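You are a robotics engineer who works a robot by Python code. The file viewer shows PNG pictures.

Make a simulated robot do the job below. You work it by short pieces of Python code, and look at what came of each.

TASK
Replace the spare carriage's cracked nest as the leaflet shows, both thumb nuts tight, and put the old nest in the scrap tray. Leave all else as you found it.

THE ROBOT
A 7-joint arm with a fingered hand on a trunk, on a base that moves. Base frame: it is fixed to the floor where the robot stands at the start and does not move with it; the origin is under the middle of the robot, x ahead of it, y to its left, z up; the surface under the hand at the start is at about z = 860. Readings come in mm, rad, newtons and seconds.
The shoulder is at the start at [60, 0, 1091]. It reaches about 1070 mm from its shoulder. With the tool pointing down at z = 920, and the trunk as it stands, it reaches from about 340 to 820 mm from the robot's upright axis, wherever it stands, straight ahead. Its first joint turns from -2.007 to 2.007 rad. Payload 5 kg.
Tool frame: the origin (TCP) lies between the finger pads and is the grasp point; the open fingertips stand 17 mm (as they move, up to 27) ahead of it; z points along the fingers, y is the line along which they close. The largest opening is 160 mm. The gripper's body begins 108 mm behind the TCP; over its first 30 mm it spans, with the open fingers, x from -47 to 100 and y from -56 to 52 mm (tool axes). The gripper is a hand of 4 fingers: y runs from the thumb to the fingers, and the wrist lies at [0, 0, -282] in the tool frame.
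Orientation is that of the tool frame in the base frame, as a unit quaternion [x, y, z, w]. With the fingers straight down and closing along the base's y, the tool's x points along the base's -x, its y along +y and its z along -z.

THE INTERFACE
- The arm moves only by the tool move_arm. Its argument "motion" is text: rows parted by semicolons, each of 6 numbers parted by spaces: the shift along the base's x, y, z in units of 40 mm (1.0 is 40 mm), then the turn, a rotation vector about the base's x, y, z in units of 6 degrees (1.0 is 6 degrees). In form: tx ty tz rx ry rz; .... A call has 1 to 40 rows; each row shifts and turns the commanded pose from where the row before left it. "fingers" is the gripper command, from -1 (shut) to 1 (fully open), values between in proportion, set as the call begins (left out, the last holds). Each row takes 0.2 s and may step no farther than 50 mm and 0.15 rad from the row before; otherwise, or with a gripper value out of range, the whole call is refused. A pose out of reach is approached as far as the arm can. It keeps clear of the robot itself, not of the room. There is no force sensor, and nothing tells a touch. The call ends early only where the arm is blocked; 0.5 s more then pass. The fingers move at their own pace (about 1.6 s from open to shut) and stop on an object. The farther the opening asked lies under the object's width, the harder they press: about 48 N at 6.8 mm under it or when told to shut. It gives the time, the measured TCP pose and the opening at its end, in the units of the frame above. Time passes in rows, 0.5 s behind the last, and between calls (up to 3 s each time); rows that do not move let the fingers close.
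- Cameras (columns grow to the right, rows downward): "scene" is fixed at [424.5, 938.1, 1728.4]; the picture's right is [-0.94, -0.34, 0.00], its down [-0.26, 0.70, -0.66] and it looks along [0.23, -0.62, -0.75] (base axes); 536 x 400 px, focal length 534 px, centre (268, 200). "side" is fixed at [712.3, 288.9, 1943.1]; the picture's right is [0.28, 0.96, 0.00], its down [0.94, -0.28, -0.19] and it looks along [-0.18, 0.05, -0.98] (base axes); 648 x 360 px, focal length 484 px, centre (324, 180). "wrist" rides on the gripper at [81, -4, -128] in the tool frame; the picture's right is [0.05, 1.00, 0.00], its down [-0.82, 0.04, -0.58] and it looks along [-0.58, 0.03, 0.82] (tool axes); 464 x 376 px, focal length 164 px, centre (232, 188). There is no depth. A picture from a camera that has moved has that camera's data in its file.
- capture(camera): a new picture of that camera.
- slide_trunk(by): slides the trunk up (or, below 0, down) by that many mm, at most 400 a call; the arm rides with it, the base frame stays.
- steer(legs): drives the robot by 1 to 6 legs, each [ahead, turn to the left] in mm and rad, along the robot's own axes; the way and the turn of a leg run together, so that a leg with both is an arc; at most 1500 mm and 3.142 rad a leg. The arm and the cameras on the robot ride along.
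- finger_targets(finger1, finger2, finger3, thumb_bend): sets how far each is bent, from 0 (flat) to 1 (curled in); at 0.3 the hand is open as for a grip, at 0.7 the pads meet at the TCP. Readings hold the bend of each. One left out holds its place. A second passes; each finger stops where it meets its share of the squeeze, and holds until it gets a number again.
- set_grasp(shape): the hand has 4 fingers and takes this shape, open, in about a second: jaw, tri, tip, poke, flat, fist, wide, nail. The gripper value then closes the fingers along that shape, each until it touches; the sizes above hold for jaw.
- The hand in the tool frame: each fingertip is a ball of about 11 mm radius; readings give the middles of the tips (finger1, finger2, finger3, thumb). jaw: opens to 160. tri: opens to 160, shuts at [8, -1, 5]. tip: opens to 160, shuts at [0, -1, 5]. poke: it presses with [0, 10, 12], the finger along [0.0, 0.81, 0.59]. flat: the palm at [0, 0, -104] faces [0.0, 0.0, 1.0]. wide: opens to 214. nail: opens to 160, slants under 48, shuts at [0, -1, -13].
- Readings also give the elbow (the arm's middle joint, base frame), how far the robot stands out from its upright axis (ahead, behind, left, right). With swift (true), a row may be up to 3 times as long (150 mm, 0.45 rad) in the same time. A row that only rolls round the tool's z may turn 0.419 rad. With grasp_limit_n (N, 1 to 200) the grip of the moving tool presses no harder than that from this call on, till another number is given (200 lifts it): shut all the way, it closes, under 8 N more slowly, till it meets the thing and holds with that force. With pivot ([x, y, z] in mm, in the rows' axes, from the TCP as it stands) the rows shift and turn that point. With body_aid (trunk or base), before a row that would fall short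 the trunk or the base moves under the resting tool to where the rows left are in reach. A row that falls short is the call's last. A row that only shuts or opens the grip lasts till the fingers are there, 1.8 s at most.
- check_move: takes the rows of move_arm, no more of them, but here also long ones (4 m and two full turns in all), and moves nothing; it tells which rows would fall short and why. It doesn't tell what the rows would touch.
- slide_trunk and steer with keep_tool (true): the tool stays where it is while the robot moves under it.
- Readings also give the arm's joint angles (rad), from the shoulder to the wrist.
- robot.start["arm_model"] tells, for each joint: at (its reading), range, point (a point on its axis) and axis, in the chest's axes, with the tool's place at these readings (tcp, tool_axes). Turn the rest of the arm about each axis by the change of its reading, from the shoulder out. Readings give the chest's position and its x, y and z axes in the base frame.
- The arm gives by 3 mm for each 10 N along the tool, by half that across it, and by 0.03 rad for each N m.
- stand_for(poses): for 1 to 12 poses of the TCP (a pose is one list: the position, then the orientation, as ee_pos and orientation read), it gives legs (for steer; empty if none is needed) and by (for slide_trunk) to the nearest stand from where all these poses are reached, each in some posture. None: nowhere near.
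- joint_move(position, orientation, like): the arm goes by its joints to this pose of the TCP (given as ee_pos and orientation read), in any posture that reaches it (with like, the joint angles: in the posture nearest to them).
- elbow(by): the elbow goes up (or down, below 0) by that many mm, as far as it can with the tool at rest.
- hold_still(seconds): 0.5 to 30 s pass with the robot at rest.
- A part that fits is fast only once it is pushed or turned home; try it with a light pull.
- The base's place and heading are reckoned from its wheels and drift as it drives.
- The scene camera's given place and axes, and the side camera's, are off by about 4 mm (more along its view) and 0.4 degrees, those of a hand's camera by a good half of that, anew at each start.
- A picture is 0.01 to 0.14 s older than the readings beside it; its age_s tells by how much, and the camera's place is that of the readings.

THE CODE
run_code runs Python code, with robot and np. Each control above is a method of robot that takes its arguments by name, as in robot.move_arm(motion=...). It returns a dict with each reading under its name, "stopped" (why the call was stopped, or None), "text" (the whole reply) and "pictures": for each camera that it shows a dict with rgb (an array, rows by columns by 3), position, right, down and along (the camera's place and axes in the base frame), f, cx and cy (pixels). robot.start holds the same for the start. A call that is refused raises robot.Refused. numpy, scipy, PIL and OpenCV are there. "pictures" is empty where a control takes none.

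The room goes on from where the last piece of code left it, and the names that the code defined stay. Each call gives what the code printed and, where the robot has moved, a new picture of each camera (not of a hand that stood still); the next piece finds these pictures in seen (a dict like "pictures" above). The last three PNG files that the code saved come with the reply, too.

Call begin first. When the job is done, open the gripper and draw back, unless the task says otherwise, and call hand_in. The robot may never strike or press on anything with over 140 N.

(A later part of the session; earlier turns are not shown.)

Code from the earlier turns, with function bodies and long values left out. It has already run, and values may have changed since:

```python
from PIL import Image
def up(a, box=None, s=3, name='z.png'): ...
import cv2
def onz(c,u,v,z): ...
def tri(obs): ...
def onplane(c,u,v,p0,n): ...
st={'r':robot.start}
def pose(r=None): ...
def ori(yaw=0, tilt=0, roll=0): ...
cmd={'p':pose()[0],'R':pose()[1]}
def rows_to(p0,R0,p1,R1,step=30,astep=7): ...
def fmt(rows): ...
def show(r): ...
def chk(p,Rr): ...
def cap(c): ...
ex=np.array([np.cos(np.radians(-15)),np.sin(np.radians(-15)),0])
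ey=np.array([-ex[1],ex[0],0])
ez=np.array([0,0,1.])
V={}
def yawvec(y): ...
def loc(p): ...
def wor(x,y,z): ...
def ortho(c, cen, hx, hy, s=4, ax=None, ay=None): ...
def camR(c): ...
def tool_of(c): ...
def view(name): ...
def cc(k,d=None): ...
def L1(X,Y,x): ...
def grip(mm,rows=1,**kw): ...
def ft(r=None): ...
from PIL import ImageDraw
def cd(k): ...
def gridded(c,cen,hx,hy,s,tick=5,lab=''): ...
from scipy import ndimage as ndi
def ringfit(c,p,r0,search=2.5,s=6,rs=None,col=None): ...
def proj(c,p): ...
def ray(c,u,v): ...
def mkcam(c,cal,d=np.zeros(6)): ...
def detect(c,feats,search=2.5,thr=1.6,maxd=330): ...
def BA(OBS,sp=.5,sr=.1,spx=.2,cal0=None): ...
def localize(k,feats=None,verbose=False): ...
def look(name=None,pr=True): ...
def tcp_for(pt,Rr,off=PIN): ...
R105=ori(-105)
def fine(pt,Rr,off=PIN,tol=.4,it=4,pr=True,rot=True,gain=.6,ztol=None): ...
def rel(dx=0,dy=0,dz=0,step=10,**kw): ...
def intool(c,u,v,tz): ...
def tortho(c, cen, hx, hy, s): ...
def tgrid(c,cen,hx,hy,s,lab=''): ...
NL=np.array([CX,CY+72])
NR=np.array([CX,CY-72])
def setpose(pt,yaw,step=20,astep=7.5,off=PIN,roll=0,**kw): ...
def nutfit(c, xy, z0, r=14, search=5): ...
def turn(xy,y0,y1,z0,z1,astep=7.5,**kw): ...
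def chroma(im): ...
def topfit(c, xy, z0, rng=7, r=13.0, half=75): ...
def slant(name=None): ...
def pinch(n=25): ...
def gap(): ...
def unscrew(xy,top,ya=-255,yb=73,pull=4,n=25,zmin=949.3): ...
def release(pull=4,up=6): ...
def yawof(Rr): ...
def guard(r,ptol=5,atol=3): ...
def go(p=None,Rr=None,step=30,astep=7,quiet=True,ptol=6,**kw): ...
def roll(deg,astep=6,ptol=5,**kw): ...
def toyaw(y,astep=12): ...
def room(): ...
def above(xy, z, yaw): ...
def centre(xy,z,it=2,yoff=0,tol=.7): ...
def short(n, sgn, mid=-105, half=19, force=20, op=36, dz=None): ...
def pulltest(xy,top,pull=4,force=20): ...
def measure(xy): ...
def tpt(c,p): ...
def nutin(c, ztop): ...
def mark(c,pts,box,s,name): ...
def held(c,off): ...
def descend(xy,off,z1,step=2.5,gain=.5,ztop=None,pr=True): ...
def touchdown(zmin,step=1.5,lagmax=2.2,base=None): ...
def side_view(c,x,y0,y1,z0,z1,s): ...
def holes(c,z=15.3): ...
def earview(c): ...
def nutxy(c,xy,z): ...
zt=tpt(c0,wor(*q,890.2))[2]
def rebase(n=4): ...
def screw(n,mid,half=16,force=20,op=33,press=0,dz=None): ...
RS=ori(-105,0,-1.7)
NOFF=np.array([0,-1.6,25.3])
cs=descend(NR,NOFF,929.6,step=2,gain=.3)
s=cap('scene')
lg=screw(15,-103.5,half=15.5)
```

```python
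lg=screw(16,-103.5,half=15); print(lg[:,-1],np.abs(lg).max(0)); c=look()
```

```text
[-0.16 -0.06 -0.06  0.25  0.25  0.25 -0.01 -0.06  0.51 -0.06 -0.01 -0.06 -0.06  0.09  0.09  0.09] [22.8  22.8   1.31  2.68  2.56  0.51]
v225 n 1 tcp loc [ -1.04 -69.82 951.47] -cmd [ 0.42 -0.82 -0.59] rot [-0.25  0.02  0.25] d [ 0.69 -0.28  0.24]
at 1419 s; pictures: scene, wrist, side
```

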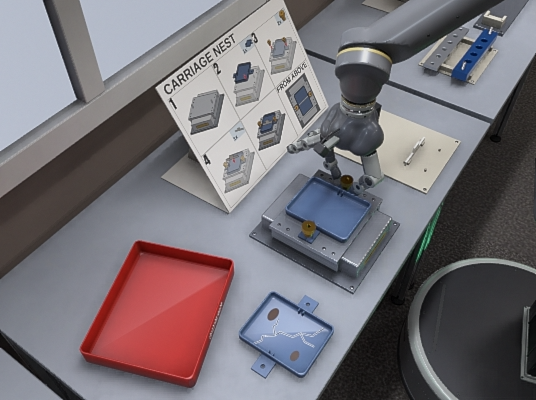

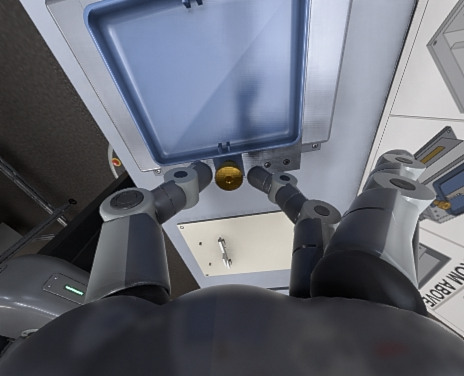

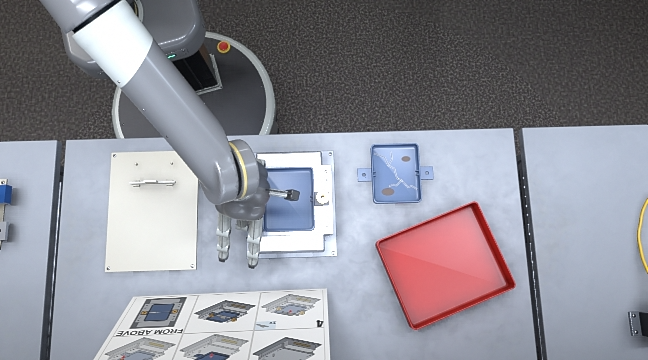

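```python
def tstroke(mid,half=14,force=20,op=33):
    roll(mid+half-st['yaw'],astep=13,ptol=5)
    grip(0,grasp_limit_n=force); a=look(pr=False); f0=np.array(st['r']['fingertips'])[[1,3]]
    r=roll(-2*half,astep=4,ptol=5.5); b=look(pr=False); f1=np.array(r['fingertips'])[[1,3]]
    ya,yb=[(yawof(x['tR'])-yawof(V[x['name']]['cR'])+180)%360-180 for x in (a,b)]
    grip(op); d=look(pr=False); yd=(yawof(d['tR'])-yawof(cmd['R'])+180)%360-180
    print('F',force,'lag start %.2f end %.2f released %.2f'%(ya,yb,yd),'tcp',loc(a['tp']),loc(b['tp']),'tips',f1.ravel())
    return a,b,yb-yd
T=[]
for i in range(7):
    a,b,lag=tstroke(-103.5); T.append((a,b))
    if lag>.45: break
```

```text
F 20 lag start 0.15 end 0.05 released 0.19 tcp [ -1.49 -69.78 951.02] [ -1.29 -69.67 951.  ] tips [  0.3  18.8   5.6  -0.7 -22.7   4. ]
F 20 lag start 0.31 end 0.28 released 0.33 tcp [ -1.31 -69.65 952.07] [ -1.52 -69.7  951.43] tips [ -0.7  19.4   4.5  -0.3 -22.7   3.9]
F 20 lag start 0.17 end 0.19 released 0.28 tcp [ -1.07 -70.31 951.18] [ -1.43 -69.85 951.9 ] tips [  0.2  19.1   6.1  -0.2 -22.6   3.9]
F 20 lag start 0.21 end 0.12 released -0.01 tcp [ -1.32 -69.8  951.01] [ -1.01 -70.25 950.64] tips [ -0.5  19.3   5.7  -0.5 -23.3   4.3]
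F 20 lag start 0.18 end -0.09 released 0.03 tcp [ -0.92 -70.49 950.91] [ -0.97 -70.7  950.58] tips [ -0.1  19.3   5.5   0.3 -22.4   3.2]
F 20 lag start 0.27 end 0.10 released 0.08 tcp [  0.   -69.14 951.77] [ -0.57 -70.29 951.01] tips [ -0.7  18.8   6.4   0.1 -24.    4.2]
F 20 lag start 0.02 end 0.23 released 0.37 tcp [ -0.95 -70.42 951.46] [ -1.29 -69.96 951.79] tips [  0.   18.4   6.    0.  -23.2   4.5]
at 1463 s; pictures: scene, wrist, side
```

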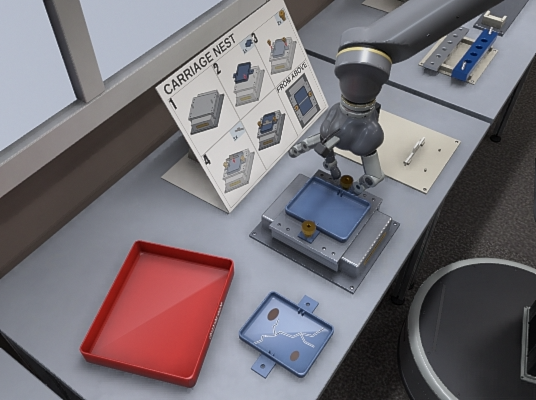

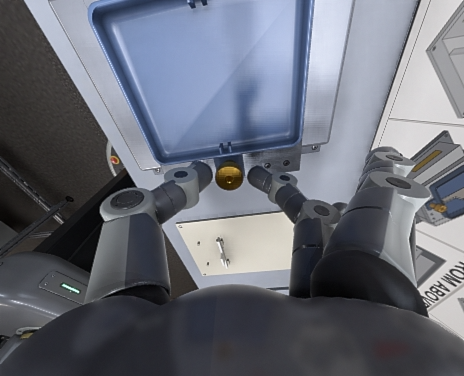

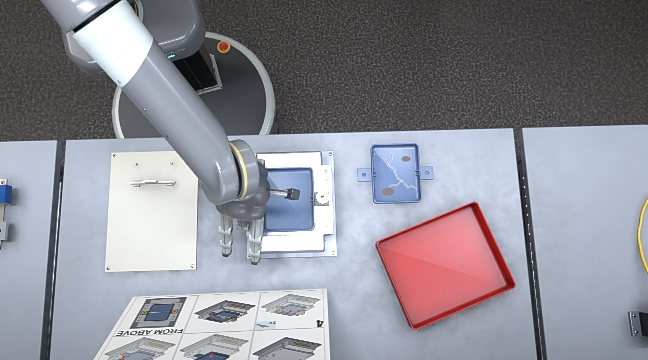

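```python
c=measure(NR); sl1=c
def topfit2(c,xy,z0=951,r=13.0,half=75):
    ch=chroma(c['rgb']); a=wor(*xy,0); d=a-c['position']; d[2]=0; d/=np.linalg.norm(d); t=np.array([-d[1],d[0],0])
    th=np.radians(np.linspace(-half,half,81)); dirs=np.cos(th)[:,None]*d+np.sin(th)[:,None]*t; best=(-9,0,0)
    for z in np.arange(z0-2,z0+2,.025):
        for s in np.arange(-.6,.61,.1):
            cen=a+ez*z+t*s; ui=proj(c,cen+dirs*(r-.7))-.5; uo=proj(c,cen+dirs*(r+.7))-.5
            v=(ndi.map_coordinates(ch,[ui[:,1],ui[:,0]],order=1)-ndi.map_coordinates(ch,[uo[:,1],uo[:,0]],order=1)).mean()
            if v>best[0]: best=(v,z,s)
    return round(best[1],2)
for k in ['t1','v37','v46','v54','v192','v221',c['name']]: print(k,topfit2(cd(k),NL),topfit2(cd(k),NR))
def knurl(c,xy,ztop,a0,a1,s=4):
    A,Z=np.meshgrid(np.radians(np.arange(a0,a1,1/s)),ztop-np.arange(0,11,.08))
    P3=wor(*xy,0)+13*(np.cos(A)[...,None]*ex+np.sin(A)[...,None]*ey)+Z[...,None]*ez
    uv=(proj(c,P3)-.5).astype(np.float32); return cv2.remap(c['rgb'],uv[...,0],uv[...,1],cv2.INTER_CUBIC)
Image.fromarray(np.clip(np.vstack([knurl(cd(k),NR,950.7,90,220,8) for k in ['t1','v37','v46','v54',c['name']]]).astype(float)*1.8,0,255).astype(np.uint8)).save('b.png')
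```

```text
v247 n 5 tcp loc [  10.22    0.14 1011.35] -cmd [ 0.25  0.07 -0.65] rot [-0.01 -0.06 -0.4 ] d [-0.21 -0.95  0.66]
tops L,R [951.5   -0.2    0.15] [950.6    0.2    0.16]
t1 950.65 950.52
v37 951.77 950.52
v46 952.65 950.65
v54 952.97 950.65
v192 951.27 951.97
v221 951.52 952.97
v247 951.47 950.6
at 1471 s; pictures: scene, wrist, side, a.png, b.png
```

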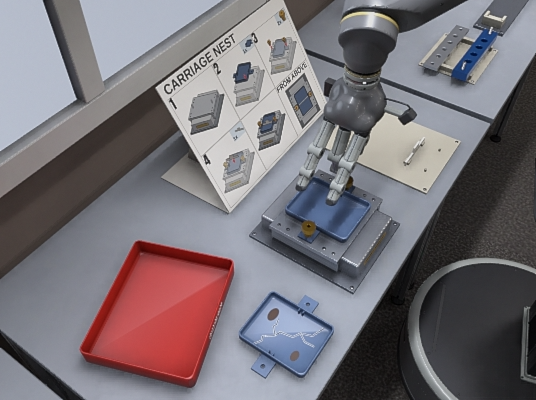

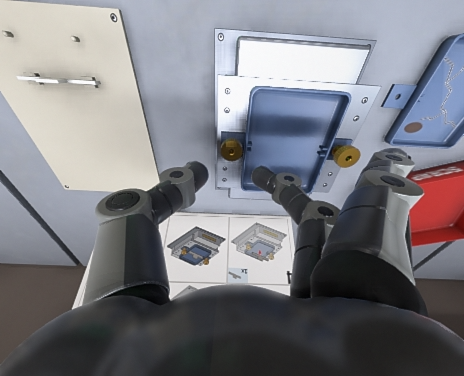

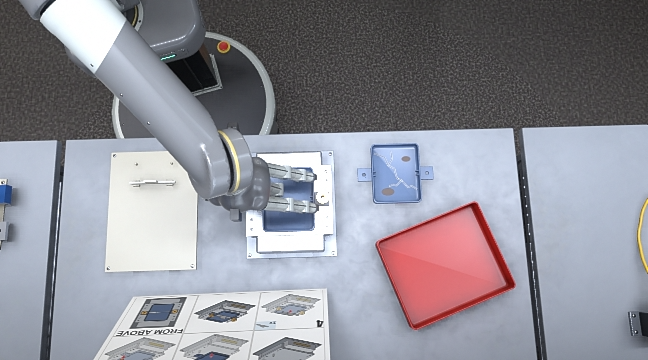

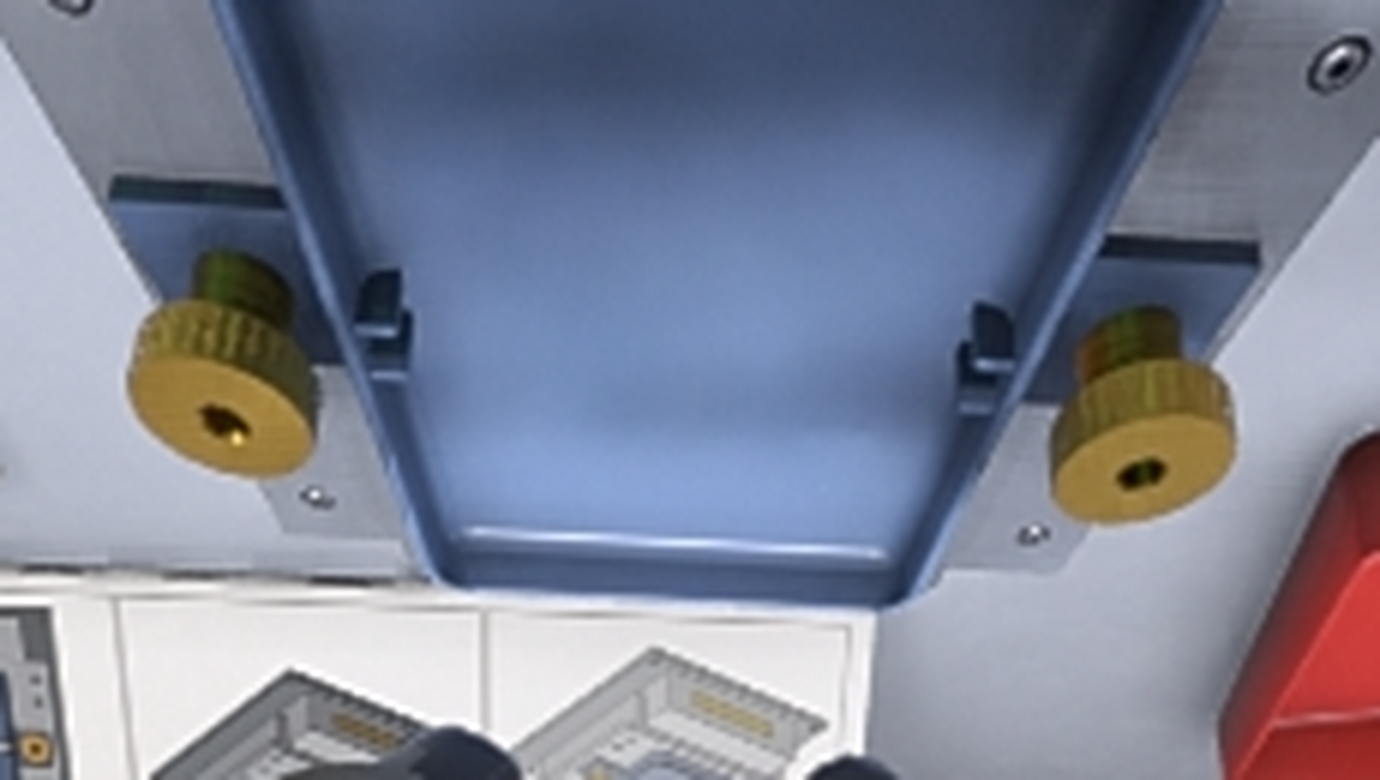

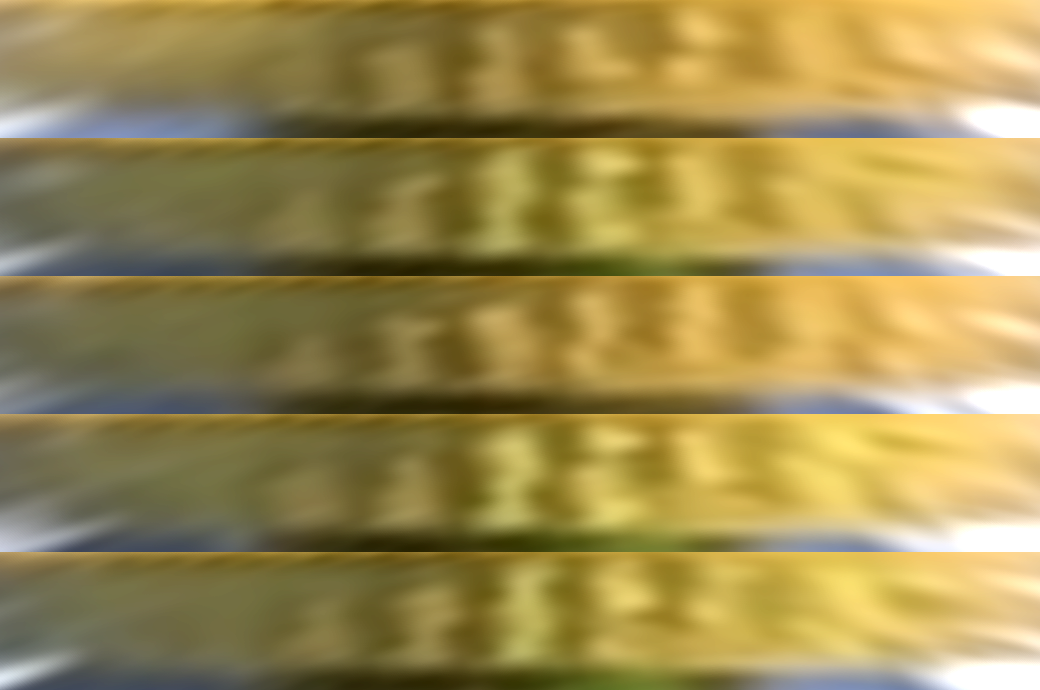

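```python
def phase(c,xy,a0,a1,per=12.):
    im=knurl(c,xy,950.7,a0,a1,4).astype(float)[25:105].mean((0,2)); A=np.arange(a0,a1,.25); im=im-ndi.gaussian_filter1d(im,30); w=np.hanning(len(A))
    z=(im*w*np.exp(-2j*np.pi*A/per)).sum()/w.sum(); return round(float((-np.angle(z)/2/np.pi*per)%per),2),round(abs(z),1)
def firm(xy,mid,n,force,half=15):
    grip(34); above(xy,972,-105); centre(xy,972,yoff=.7); rel(dz=951-cmd['p'][2],step=7)
    for i in range(n): tstroke(mid,half,force)
    return measure(xy)
sl2=firm(NR,-103.5,1,45)
for k in ['t1','v37','v46','v54',sl1['name'],sl2['name']]: print(k,phase(cd(k),NR,120,195),topfit2(cd(k),NR))
Image.fromarray(np.clip(np.vstack([knurl(x,NR,950.7,90,220,8) for x in (cd('v54'),sl1,sl2)]).astype(float)*1.8,0,255).astype(np.uint8)).save('b.png')
```

```text
F 45 lag start -0.17 end 0.40 released -0.04 tcp [ -0.86 -70.2  951.22] [ -1.28 -71.05 950.13] tips [  0.2  18.7   5.    0.7 -22.1   3.1]
v252 n 5 tcp loc [   8.82   -0.74 1013.14] -cmd [-1.33 -0.41  1.14] rot [-0.27 -0.18 -0.04] d [-0.29  0.01 -0.32]
tops L,R [951.6   -0.2    0.15] [950.7   -0.     0.16]
t1 (8.56, np.float64(4.8)) 950.52
v37 (9.05, np.float64(6.8)) 950.52
v46 (8.84, np.float64(5.6)) 950.65
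v54 (9.78, np.float64(7.4)) 950.65
v247 (11.56, np.float64(7.2)) 950.6
v252 (3.59, np.float64(5.0)) 950.67
at 1491 s; pictures: scene, wrist, side, a.png, b.png
```

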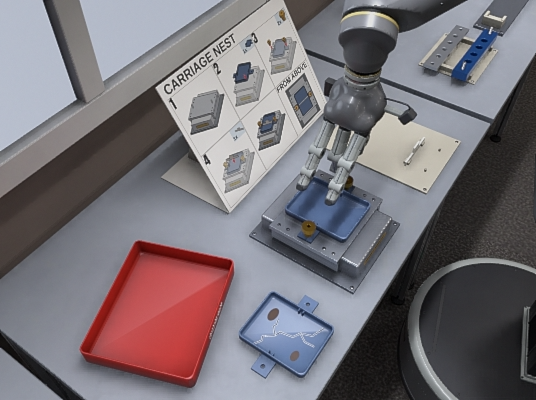

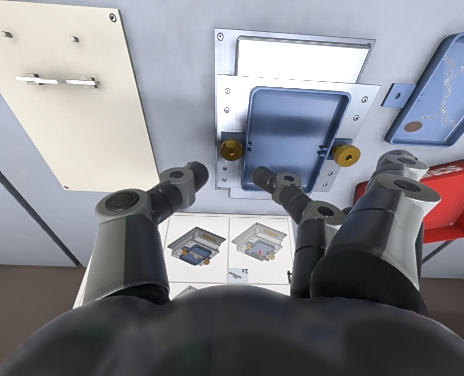

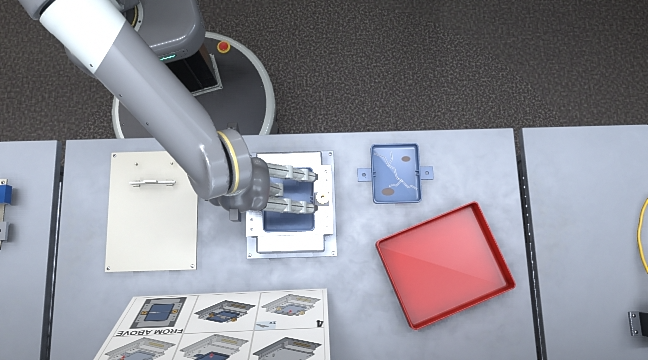

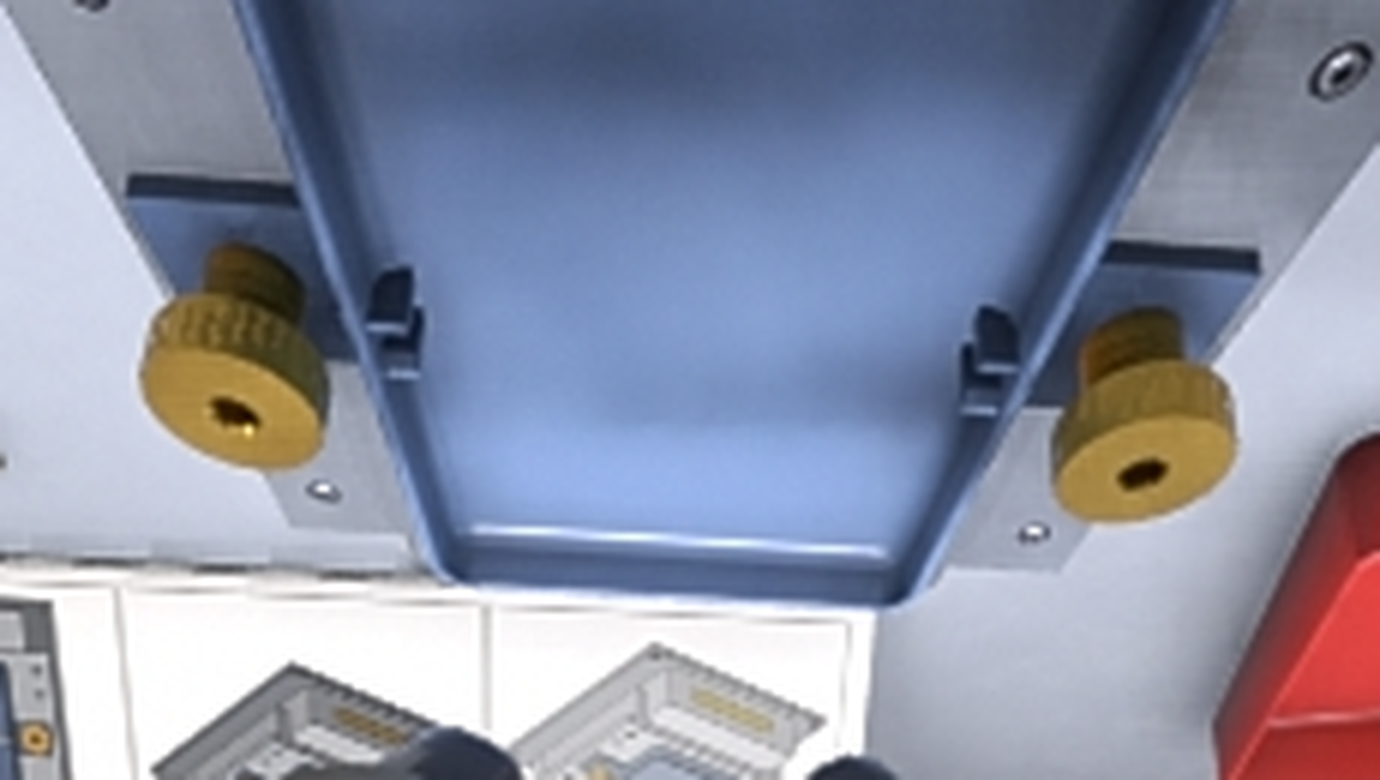

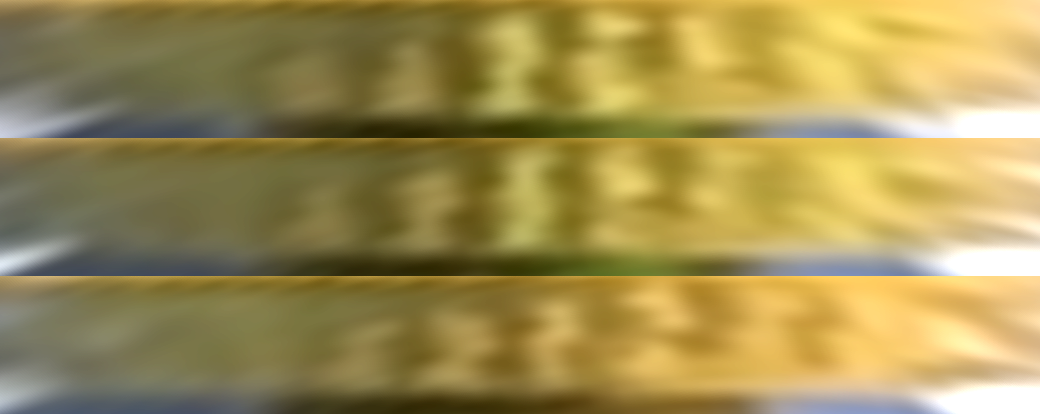

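```python
sl3=firm(NR,-103.5,1,45)
for x in (sl1,sl2,sl3): print(x['name'],phase(x,NR,120,195),topfit2(x,NR))
Image.fromarray(np.clip(np.vstack([knurl(x,NR,950.7,90,220,8) for x in (sl1,sl2,sl3)]).astype(float)*1.8,0,255).astype(np.uint8)).save('b.png')
```

```text
F 45 lag start 0.12 end 0.14 released 0.25 tcp [ -0.75 -70.71 950.35] [ -1.36 -71.09 949.82] tips [ -0.2  18.9   5.2  -0.3 -22.3   2.8]
v258 n 4 tcp loc [  10.32   -1.01 1011.68] -cmd [ 0.04 -1.06 -0.32] rot [-0.18 -0.04 -0.05] d [-0.79  0.44 -0.61]
tops L,R [951.3   -0.2    0.15] [950.4    0.2    0.16]
v247 (11.56, np.float64(7.2)) 950.6
v252 (3.59, np.float64(5.0)) 950.67
v258 (8.38, np.float64(7.5)) 950.42
at 1511 s; pictures: scene, wrist, side, a.png, b.png
```

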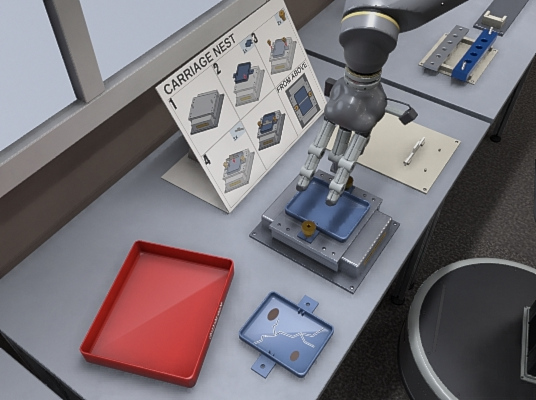

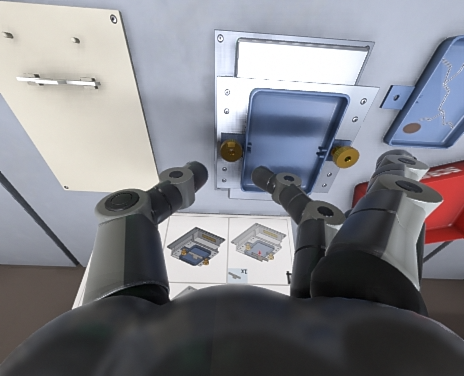

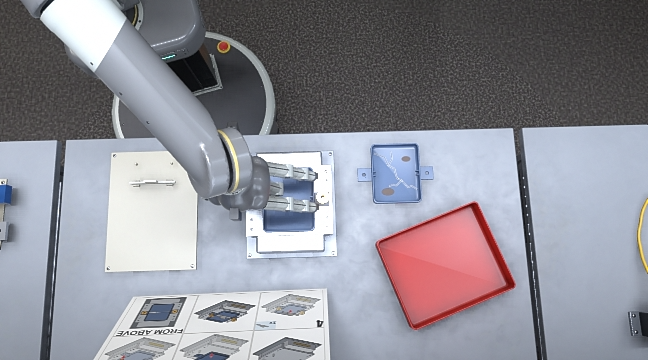

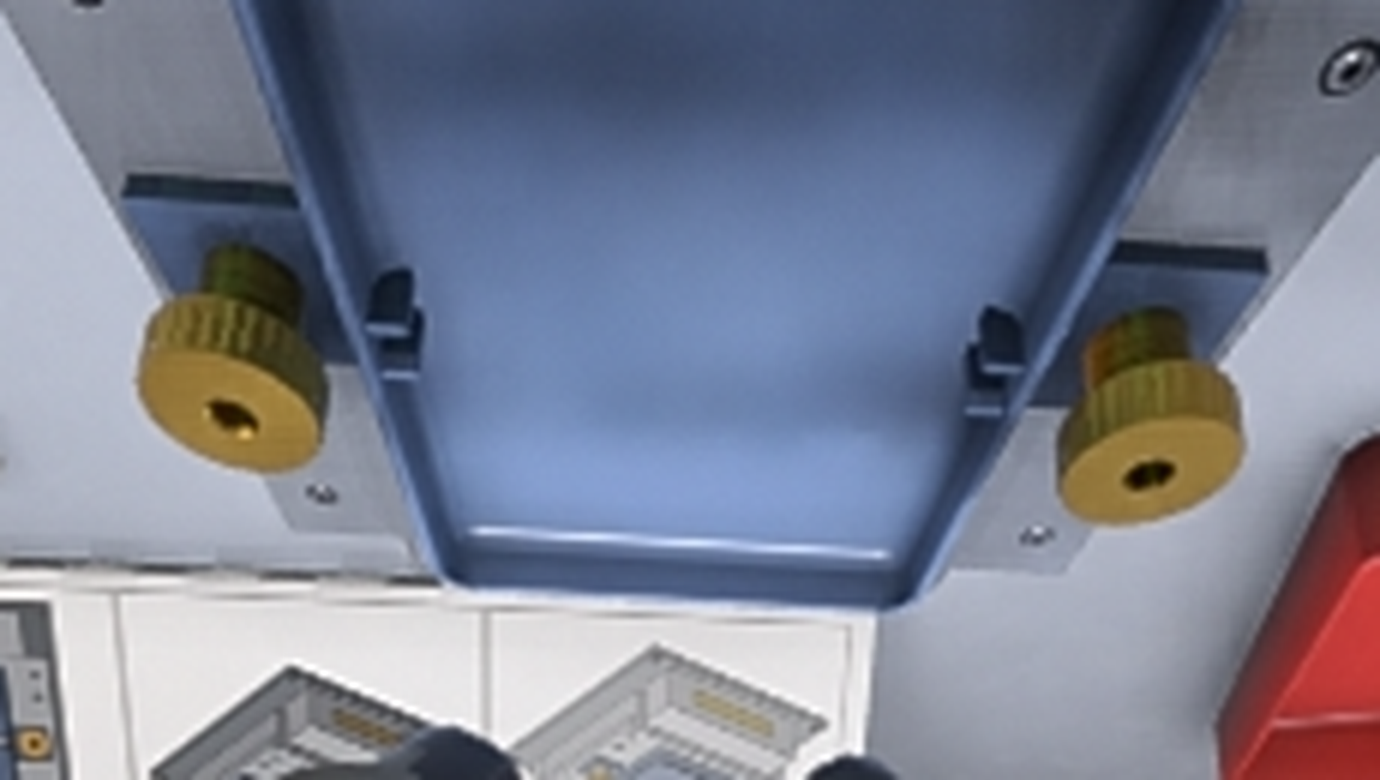

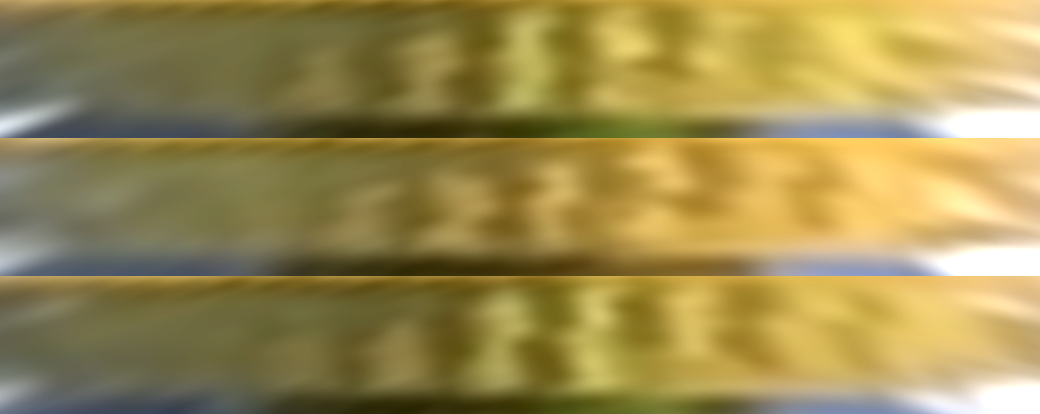

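```python
sl4=firm(NR,-103.5,2,45,half=13.5)
for x in (sl1,sl2,sl3,sl4): print(x['name'],phase(x,NR,120,195),topfit2(x,NL),topfit2(x,NR))
Image.fromarray(np.clip(np.vstack([knurl(x,NR,950.7,90,220,8) for x in (sl2,sl3,sl4)]).astype(float)*1.8,0,255).astype(np.uint8)).save('b.png')
```

```text
F 45 lag start 0.00 end 0.22 released 0.15 tcp [ -1.5  -70.29 950.18] [ -1.58 -69.88 951.12] tips [ -0.6  18.7   6.3  -0.3 -22.3   2.8]
F 45 lag start 0.27 end 0.35 released 0.24 tcp [ -2.   -70.37 950.93] [ -2.52 -70.03 950.63] tips [ -0.1  20.1   4.9  -0.5 -20.5   2.5]
v267 n 5 tcp loc [  10.19   -1.14 1012.05] -cmd [-0.11 -1.15  0.05] rot [-0.13 -0.14 -0.07] d [-0.3   0.17 -0.61]
tops L,R [951.4   -0.2    0.15] [950.5    0.2    0.16]
v247 (11.56, np.float64(7.2)) 951.47 950.6
v252 (3.59, np.float64(5.0)) 951.57 950.67
v258 (8.38, np.float64(7.5)) 951.32 950.42
v267 (0.51, np.float64(7.7)) 951.4 950.52
at 1537 s; pictures: scene, wrist, side, a.png, b.png
```

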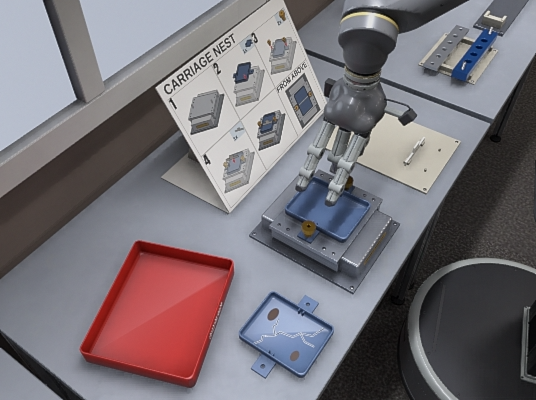

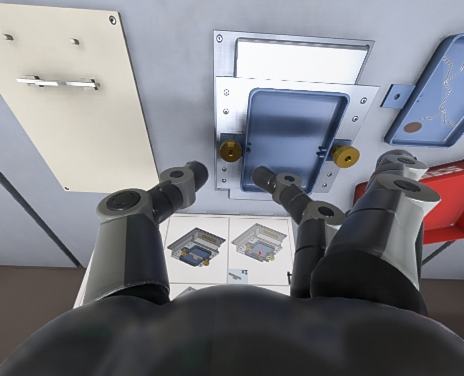

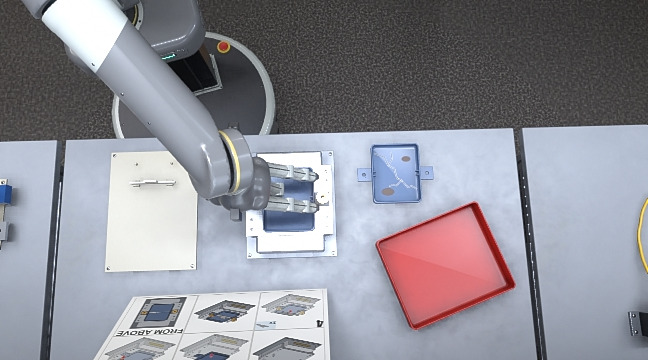

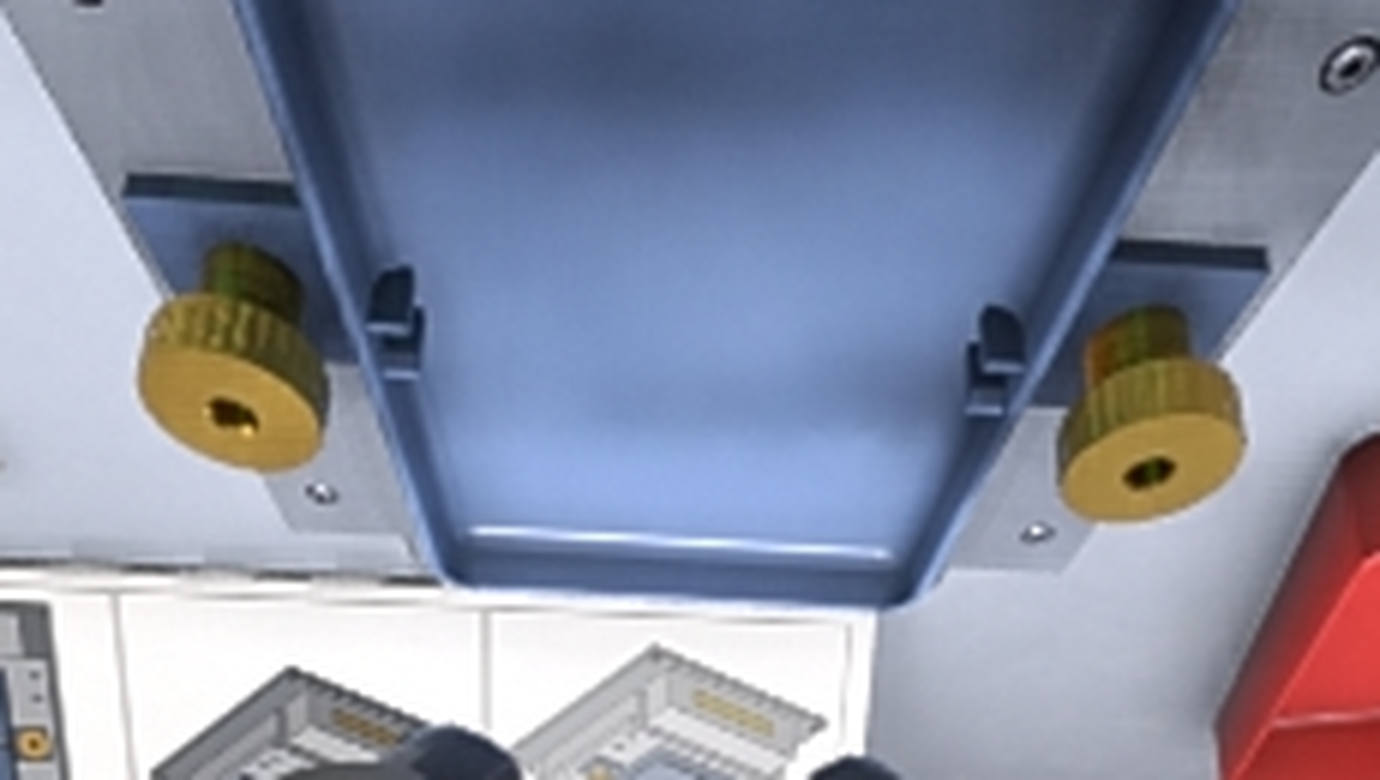

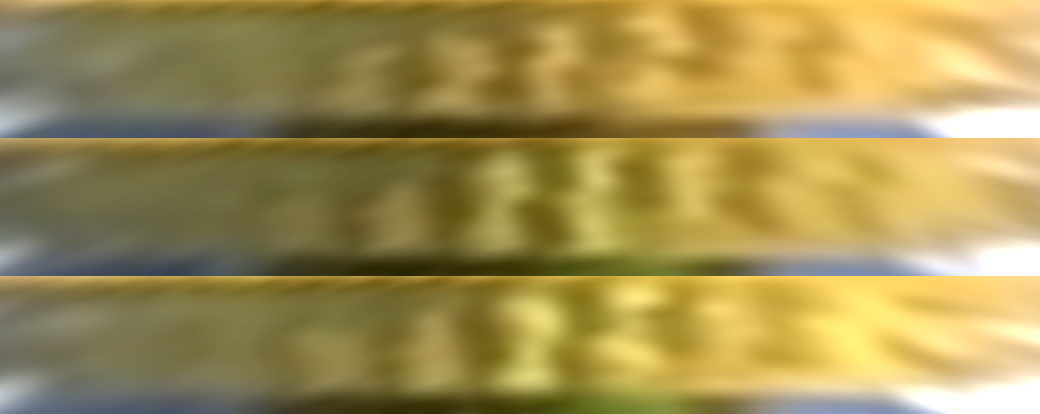

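```python
def knurl_hand(c,xy,ztop=950.6,s=6,span=45):
    q,sc=ringfit(c,wor(*xy,ztop),13,2.5,rs=[(13,-1)],col=[1,0,-1]); l=loc(q)[:2]
    d=loc(c['position'])[:2]-l; a=np.degrees(np.arctan2(d[1],d[0]))
    return knurl(c,l,ztop,90-span,90+span,s),l,a
ks=['v%d'%i for i in (241,242,243,249,250,251,255,256,257,261,262,263,264,265,266)]
rows=[]
for k in ks:
    c=cd(k); im,l,a=knurl_hand(c,NR); im=cv2.resize(im,None,fx=1.6,fy=.55); g=im.astype(float).sum(2); g=g-ndi.gaussian_filter(g,(1,50))
    e=np.clip(128+g*5,0,255).astype(np.uint8); im=Image.fromarray(np.stack([e]*3,-1)); ImageDraw.Draw(im).text((2,2),'%s yaw %.0f'%(k,yawof(c['tR'])),fill=(255,0,0)); rows.append(np.array(im))
    print(k,round(yawof(c['tR']),1),l,phase(c,l,a-33,a+33))
Image.fromarray(np.vstack(rows)).save('b.png')
Image.fromarray(np.hstack([tgrid(cd(k),[4,0,0],22,20,10) for k in ('v264','v265','v266')])).save('a.png')
```

```text
v241 -89.2 [ -1.38 -69.88] (3.37, np.float64(0.2))
v242 -117.4 [ -1.92 -69.65] (9.82, np.float64(0.1))
v243 -117.4 [ -1.95 -69.65] (10.29, np.float64(0.1))
v249 -88.7 [ -1.55 -69.61] (7.06, np.float64(0.3))
v250 -118.1 [ -1.45 -69.41] (0.79, np.float64(0.2))
v251 -118.5 [ -2.12 -69.38] (8.51, np.float64(0.2))
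v255 -88.4 [ -1.62 -69.68] (6.78, np.float64(0.4))
v256 -118.4 [ -1.42 -69.35] (8.21, np.float64(0.2))
v257 -118.3 [ -2.28 -69.41] (1.21, np.float64(0.1))
v261 -90.0 [ -2.02 -69.88] (1.96, np.float64(0.6))
v262 -116.8 [ -2.08 -69.91] (10.37, np.float64(0.4))
v263 -116.9 [ -2.02 -70.05] (0.98, np.float64(0.1))
v264 -89.7 [ -1.68 -69.91] (11.16, np.float64(0.4))
v265 -116.7 [ -2.08 -69.71] (7.72, np.float64(0.1))
v266 -116.8 [ -2.18 -69.68] (8.7, np.float64(0.1))
at 1537 s; pictures: b.png, a.png
```

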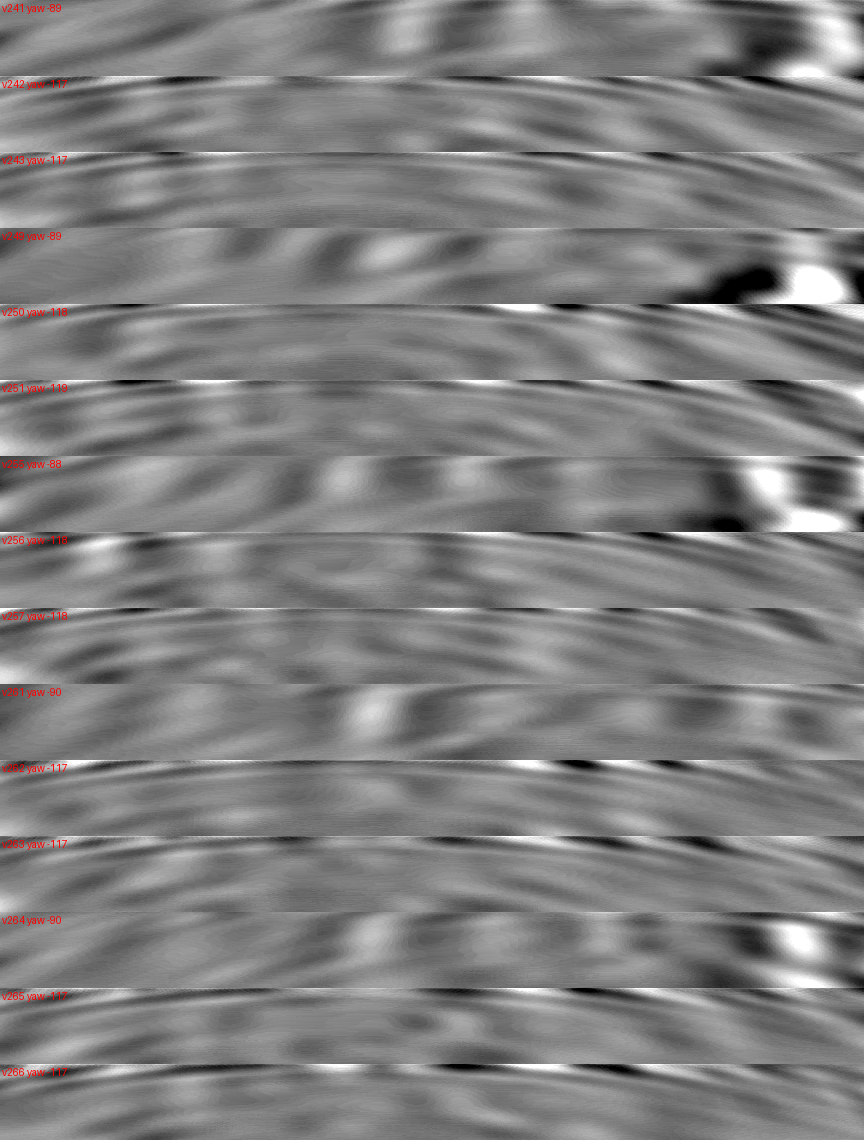

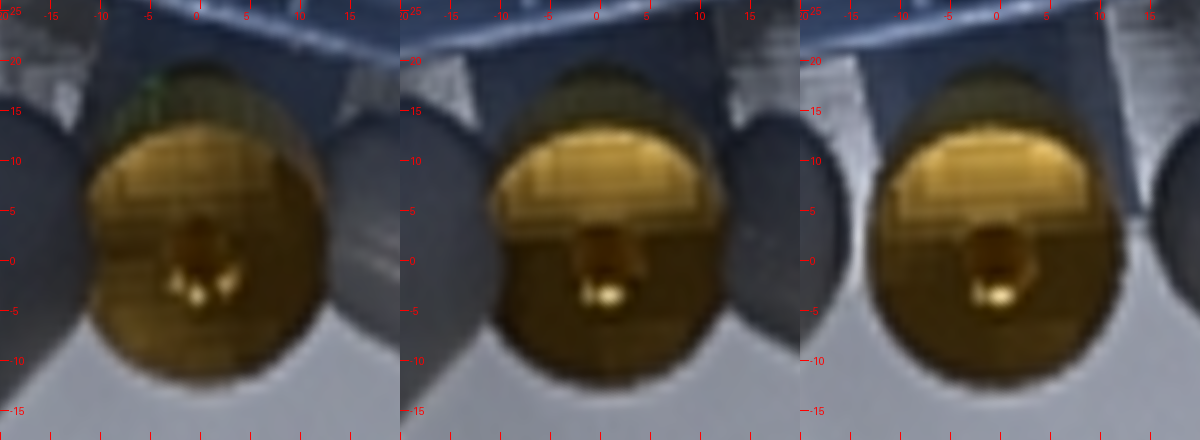

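```python
for x in (cd('t1'),cd('v192'),cd('v221'),sl1,sl2,sl3,sl4): print(phase(x,NL,170,235),phase(x,NL,150,250))
SL=[sl4]
for hf in (15,1.5,13.5):
    x=firm(NL,-106.5,1,45,half=hf); SL.append(x); print('  stroke',2*hf,'phase L',phase(x,NL,170,235),phase(x,NL,150,250),'R',phase(x,NR,120,195),'L-R %.2f'%(topfit2(x,NL)-topfit2(x,NR)))
Image.fromarray(np.clip(np.vstack([knurl(x,NL,951.3,140,270,8) for x in SL]).astype(float)*1.8,0,255).astype(np.uint8)).save('b.png')
```

```text
(2.64, np.float64(1.3)) (2.98, np.float64(1.1))
(7.25, np.float64(1.4)) (6.84, np.float64(0.7))
(7.92, np.float64(2.3)) (7.68, np.float64(1.5))
(7.63, np.float64(2.3)) (7.44, np.float64(1.5))
(6.9, np.float64(0.2)) (3.95, np.float64(0.2))
(6.93, np.float64(2.7)) (6.68, np.float64(1.6))
(6.6, np.float64(2.5)) (6.23, np.float64(1.5))
F 45 lag start 0.03 end 0.61 released 0.01 tcp [ -2.09  74.04 950.49] [ -2.02  74.19 950.4 ] tips [ -0.7  19.    5.7   0.  -22.1   3.2]
v273 n 5 tcp loc [  11.84   -0.82 1013.07] -cmd [ 1.56 -1.26  1.07] rot [ 0.24 -0.23 -0.08] d [-0.29 -1.16 -0.89]
tops L,R [951.3   -0.     0.15] [950.5    0.2    0.17]
  stroke 30 phase L (2.39, np.float64(2.4)) (2.01, np.float64(1.4)) R (0.73, np.float64(7.1)) L-R 0.80
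F 45 lag start 0.28 end 0.31 released 0.24 tcp [ -1.92  74.22 949.84] [ -1.9   74.4  949.91] tips [  0.1  19.4   4.3   0.9 -22.3   3. ]
v279 n 5 tcp loc [  11.24   -1.79 1010.89] -cmd [ 0.73 -2.05 -1.11] rot [ 0.12  0.   -0.  ] d [-0.08  0.14  0.52]
tops L,R [951.2   -0.2    0.15] [950.4   -0.     0.16]
  stroke 3.0 phase L (10.23, np.float64(0.3)) (0.2, np.float64(0.3)) R (0.31, np.float64(4.9)) L-R 0.87
F 45 lag start 0.05 end 0.35 released 0.24 tcp [ -0.84  73.69 950.14] [ -0.82  73.44 949.99] tips [  0.   18.1   4.7  -0.2 -23.    2.5]
v285 n 4 tcp loc [  12.03   -1.97 1012.11] -cmd [ 1.45 -2.43  0.11] rot [-0.11 -0.06 -0.09] d [0.26 0.27 0.9 ]
tops L,R [951.1   -0.2    0.15] [950.5    0.2    0.17]
  stroke 27.0 phase L (6.25, np.float64(3.1)) (6.06, np.float64(2.0)) R (0.71, np.float64(7.1)) L-R 0.67
at 1598 s; pictures: scene, wrist, side, a.png, b.png
```

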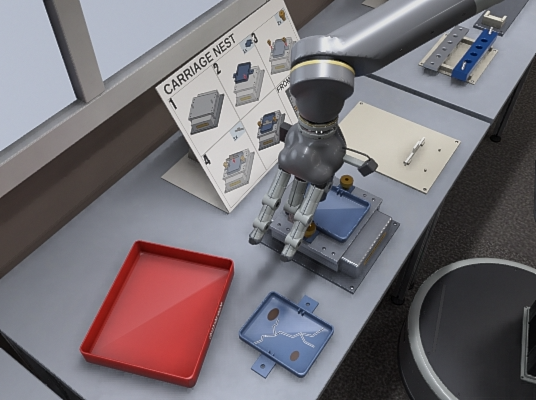

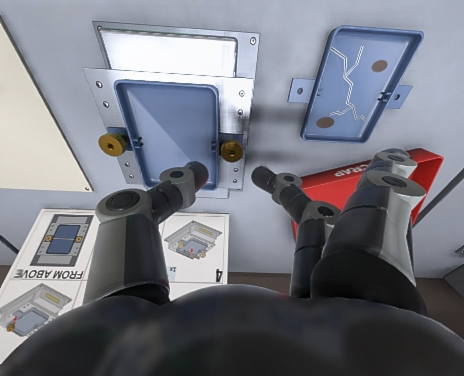

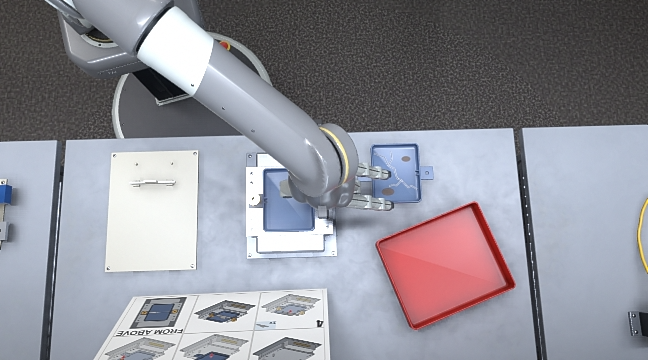

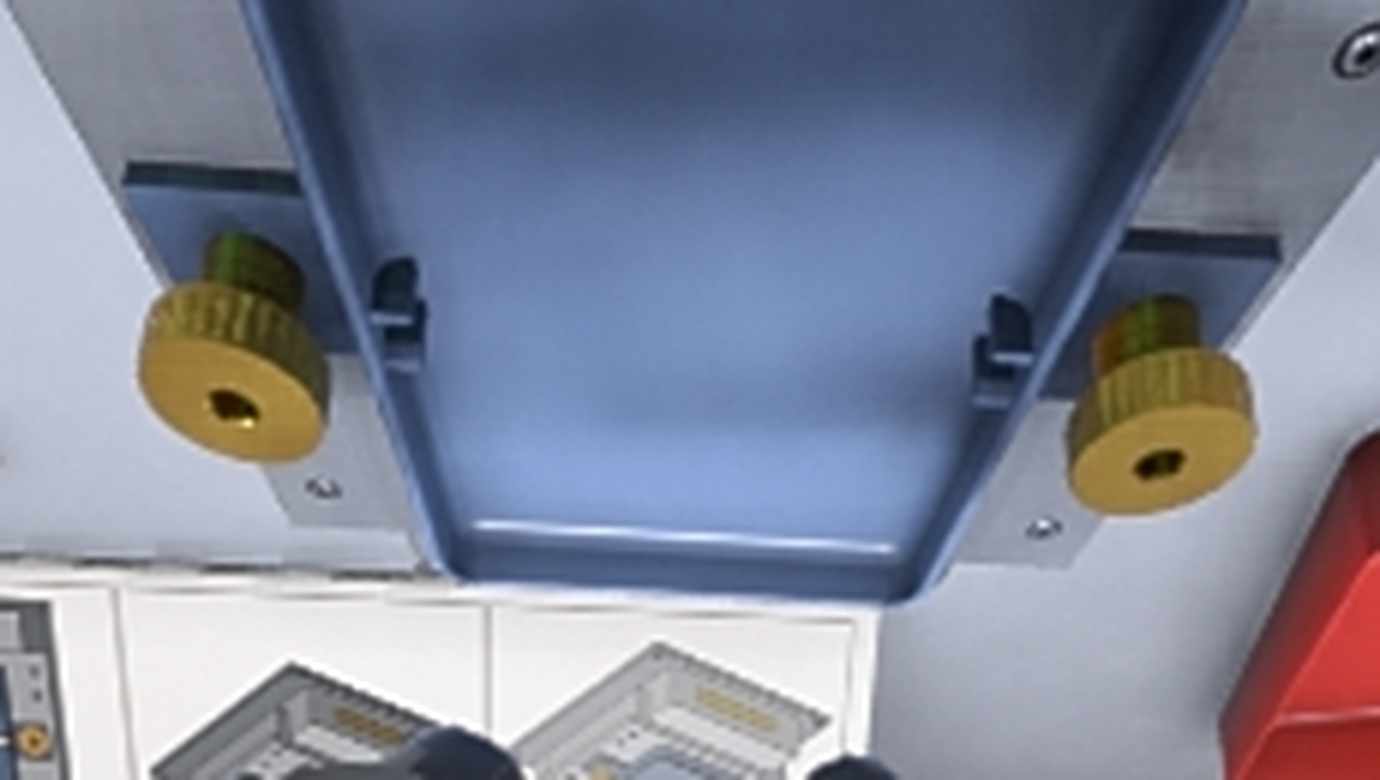

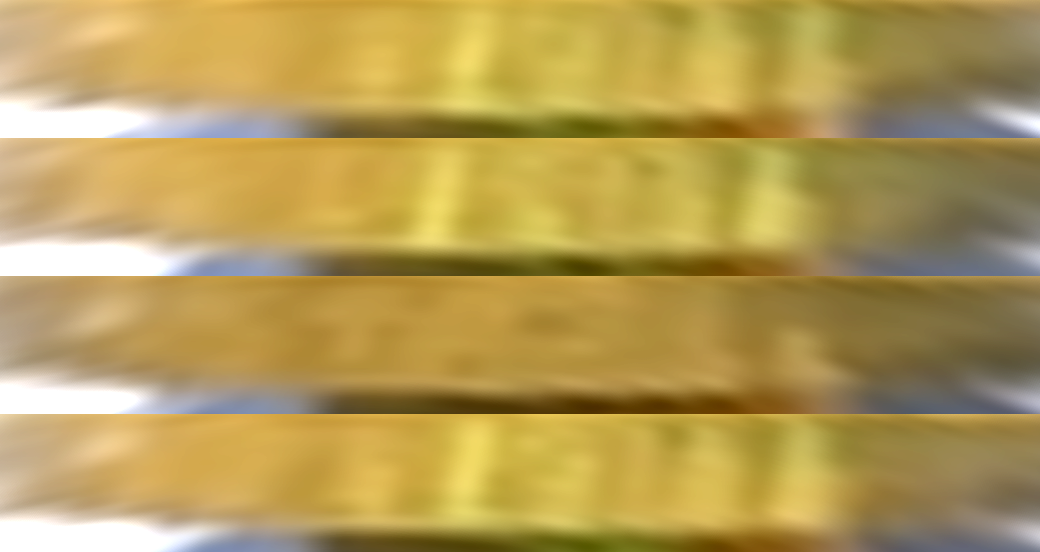

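```python
SR=[SL[-1]]
for hf in (12,13.5,10.5):
    x=firm(NR,-103.5,1,45,half=hf); SR.append(x); print('  stroke',2*hf,'phase R',phase(x,NR,120,195),'L',phase(x,NL,170,235),'L-R %.2f'%(topfit2(x,NL)-topfit2(x,NR)))
Image.fromarray(np.clip(np.vstack([knurl(x,NR,950.7,90,220,8) for x in SR]).astype(float)*1.8,0,255).astype(np.uint8)).save('b.png')
```

```text
F 45 lag start 0.34 end 0.39 released 0.15 tcp [ -1.12 -69.58 951.13] [ -1.1  -68.25 951.96] tips [ -0.2  18.8   5.3   0.  -23.2   3.2]
v291 n 5 tcp loc [  12.04   -1.18 1012.34] -cmd [ 1.66 -1.67  0.34] rot [-0.1   0.12 -0.25] d [-0.11 -0.96 -0.53]
tops L,R [951.1   -0.2    0.15] [950.4    0.2    0.17]
  stroke 24 phase R (1.18, np.float64(7.9)) L (6.56, np.float64(1.6)) L-R 0.67
F 45 lag start -0.04 end 0.38 released 0.06 tcp [ -1.58 -71.21 950.04] [ -1.62 -70.65 951.14] tips [  0.5  16.7   5.8   0.5 -20.5   2.1]
v297 n 5 tcp loc [  12.02   -0.61 1012.84] -cmd [ 1.8  -1.12  0.84] rot [-0.2   0.12 -0.36] d [-0.57 -0.11  1.07]
tops L,R [951.2   -0.2    0.15] [950.4   -0.     0.17]
  stroke 27.0 phase R (2.51, np.float64(6.5)) L (6.37, np.float64(3.3)) L-R 0.82
F 45 lag start 0.20 end 0.40 released 0.14 tcp [ -1.97 -70.62 949.58] [ -2.16 -72.48 950.71] tips [ -0.1  19.1   4.8   0.2 -21.9   3. ]
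v303 n 5 tcp loc [  12.5    -1.84 1012.47] -cmd [ 1.94 -2.43  0.47] rot [-0.17 -0.06  0.03] d [-0.53  0.79  0.3 ]
tops L,R [951.2   -0.2    0.15] [950.4    0.2    0.17]
  stroke 21.0 phase R (1.72, np.float64(5.3)) L (0.0, np.float64(0.5)) L-R 0.85
at 1657 s; pictures: scene, wrist, side, a.png, b.png
```

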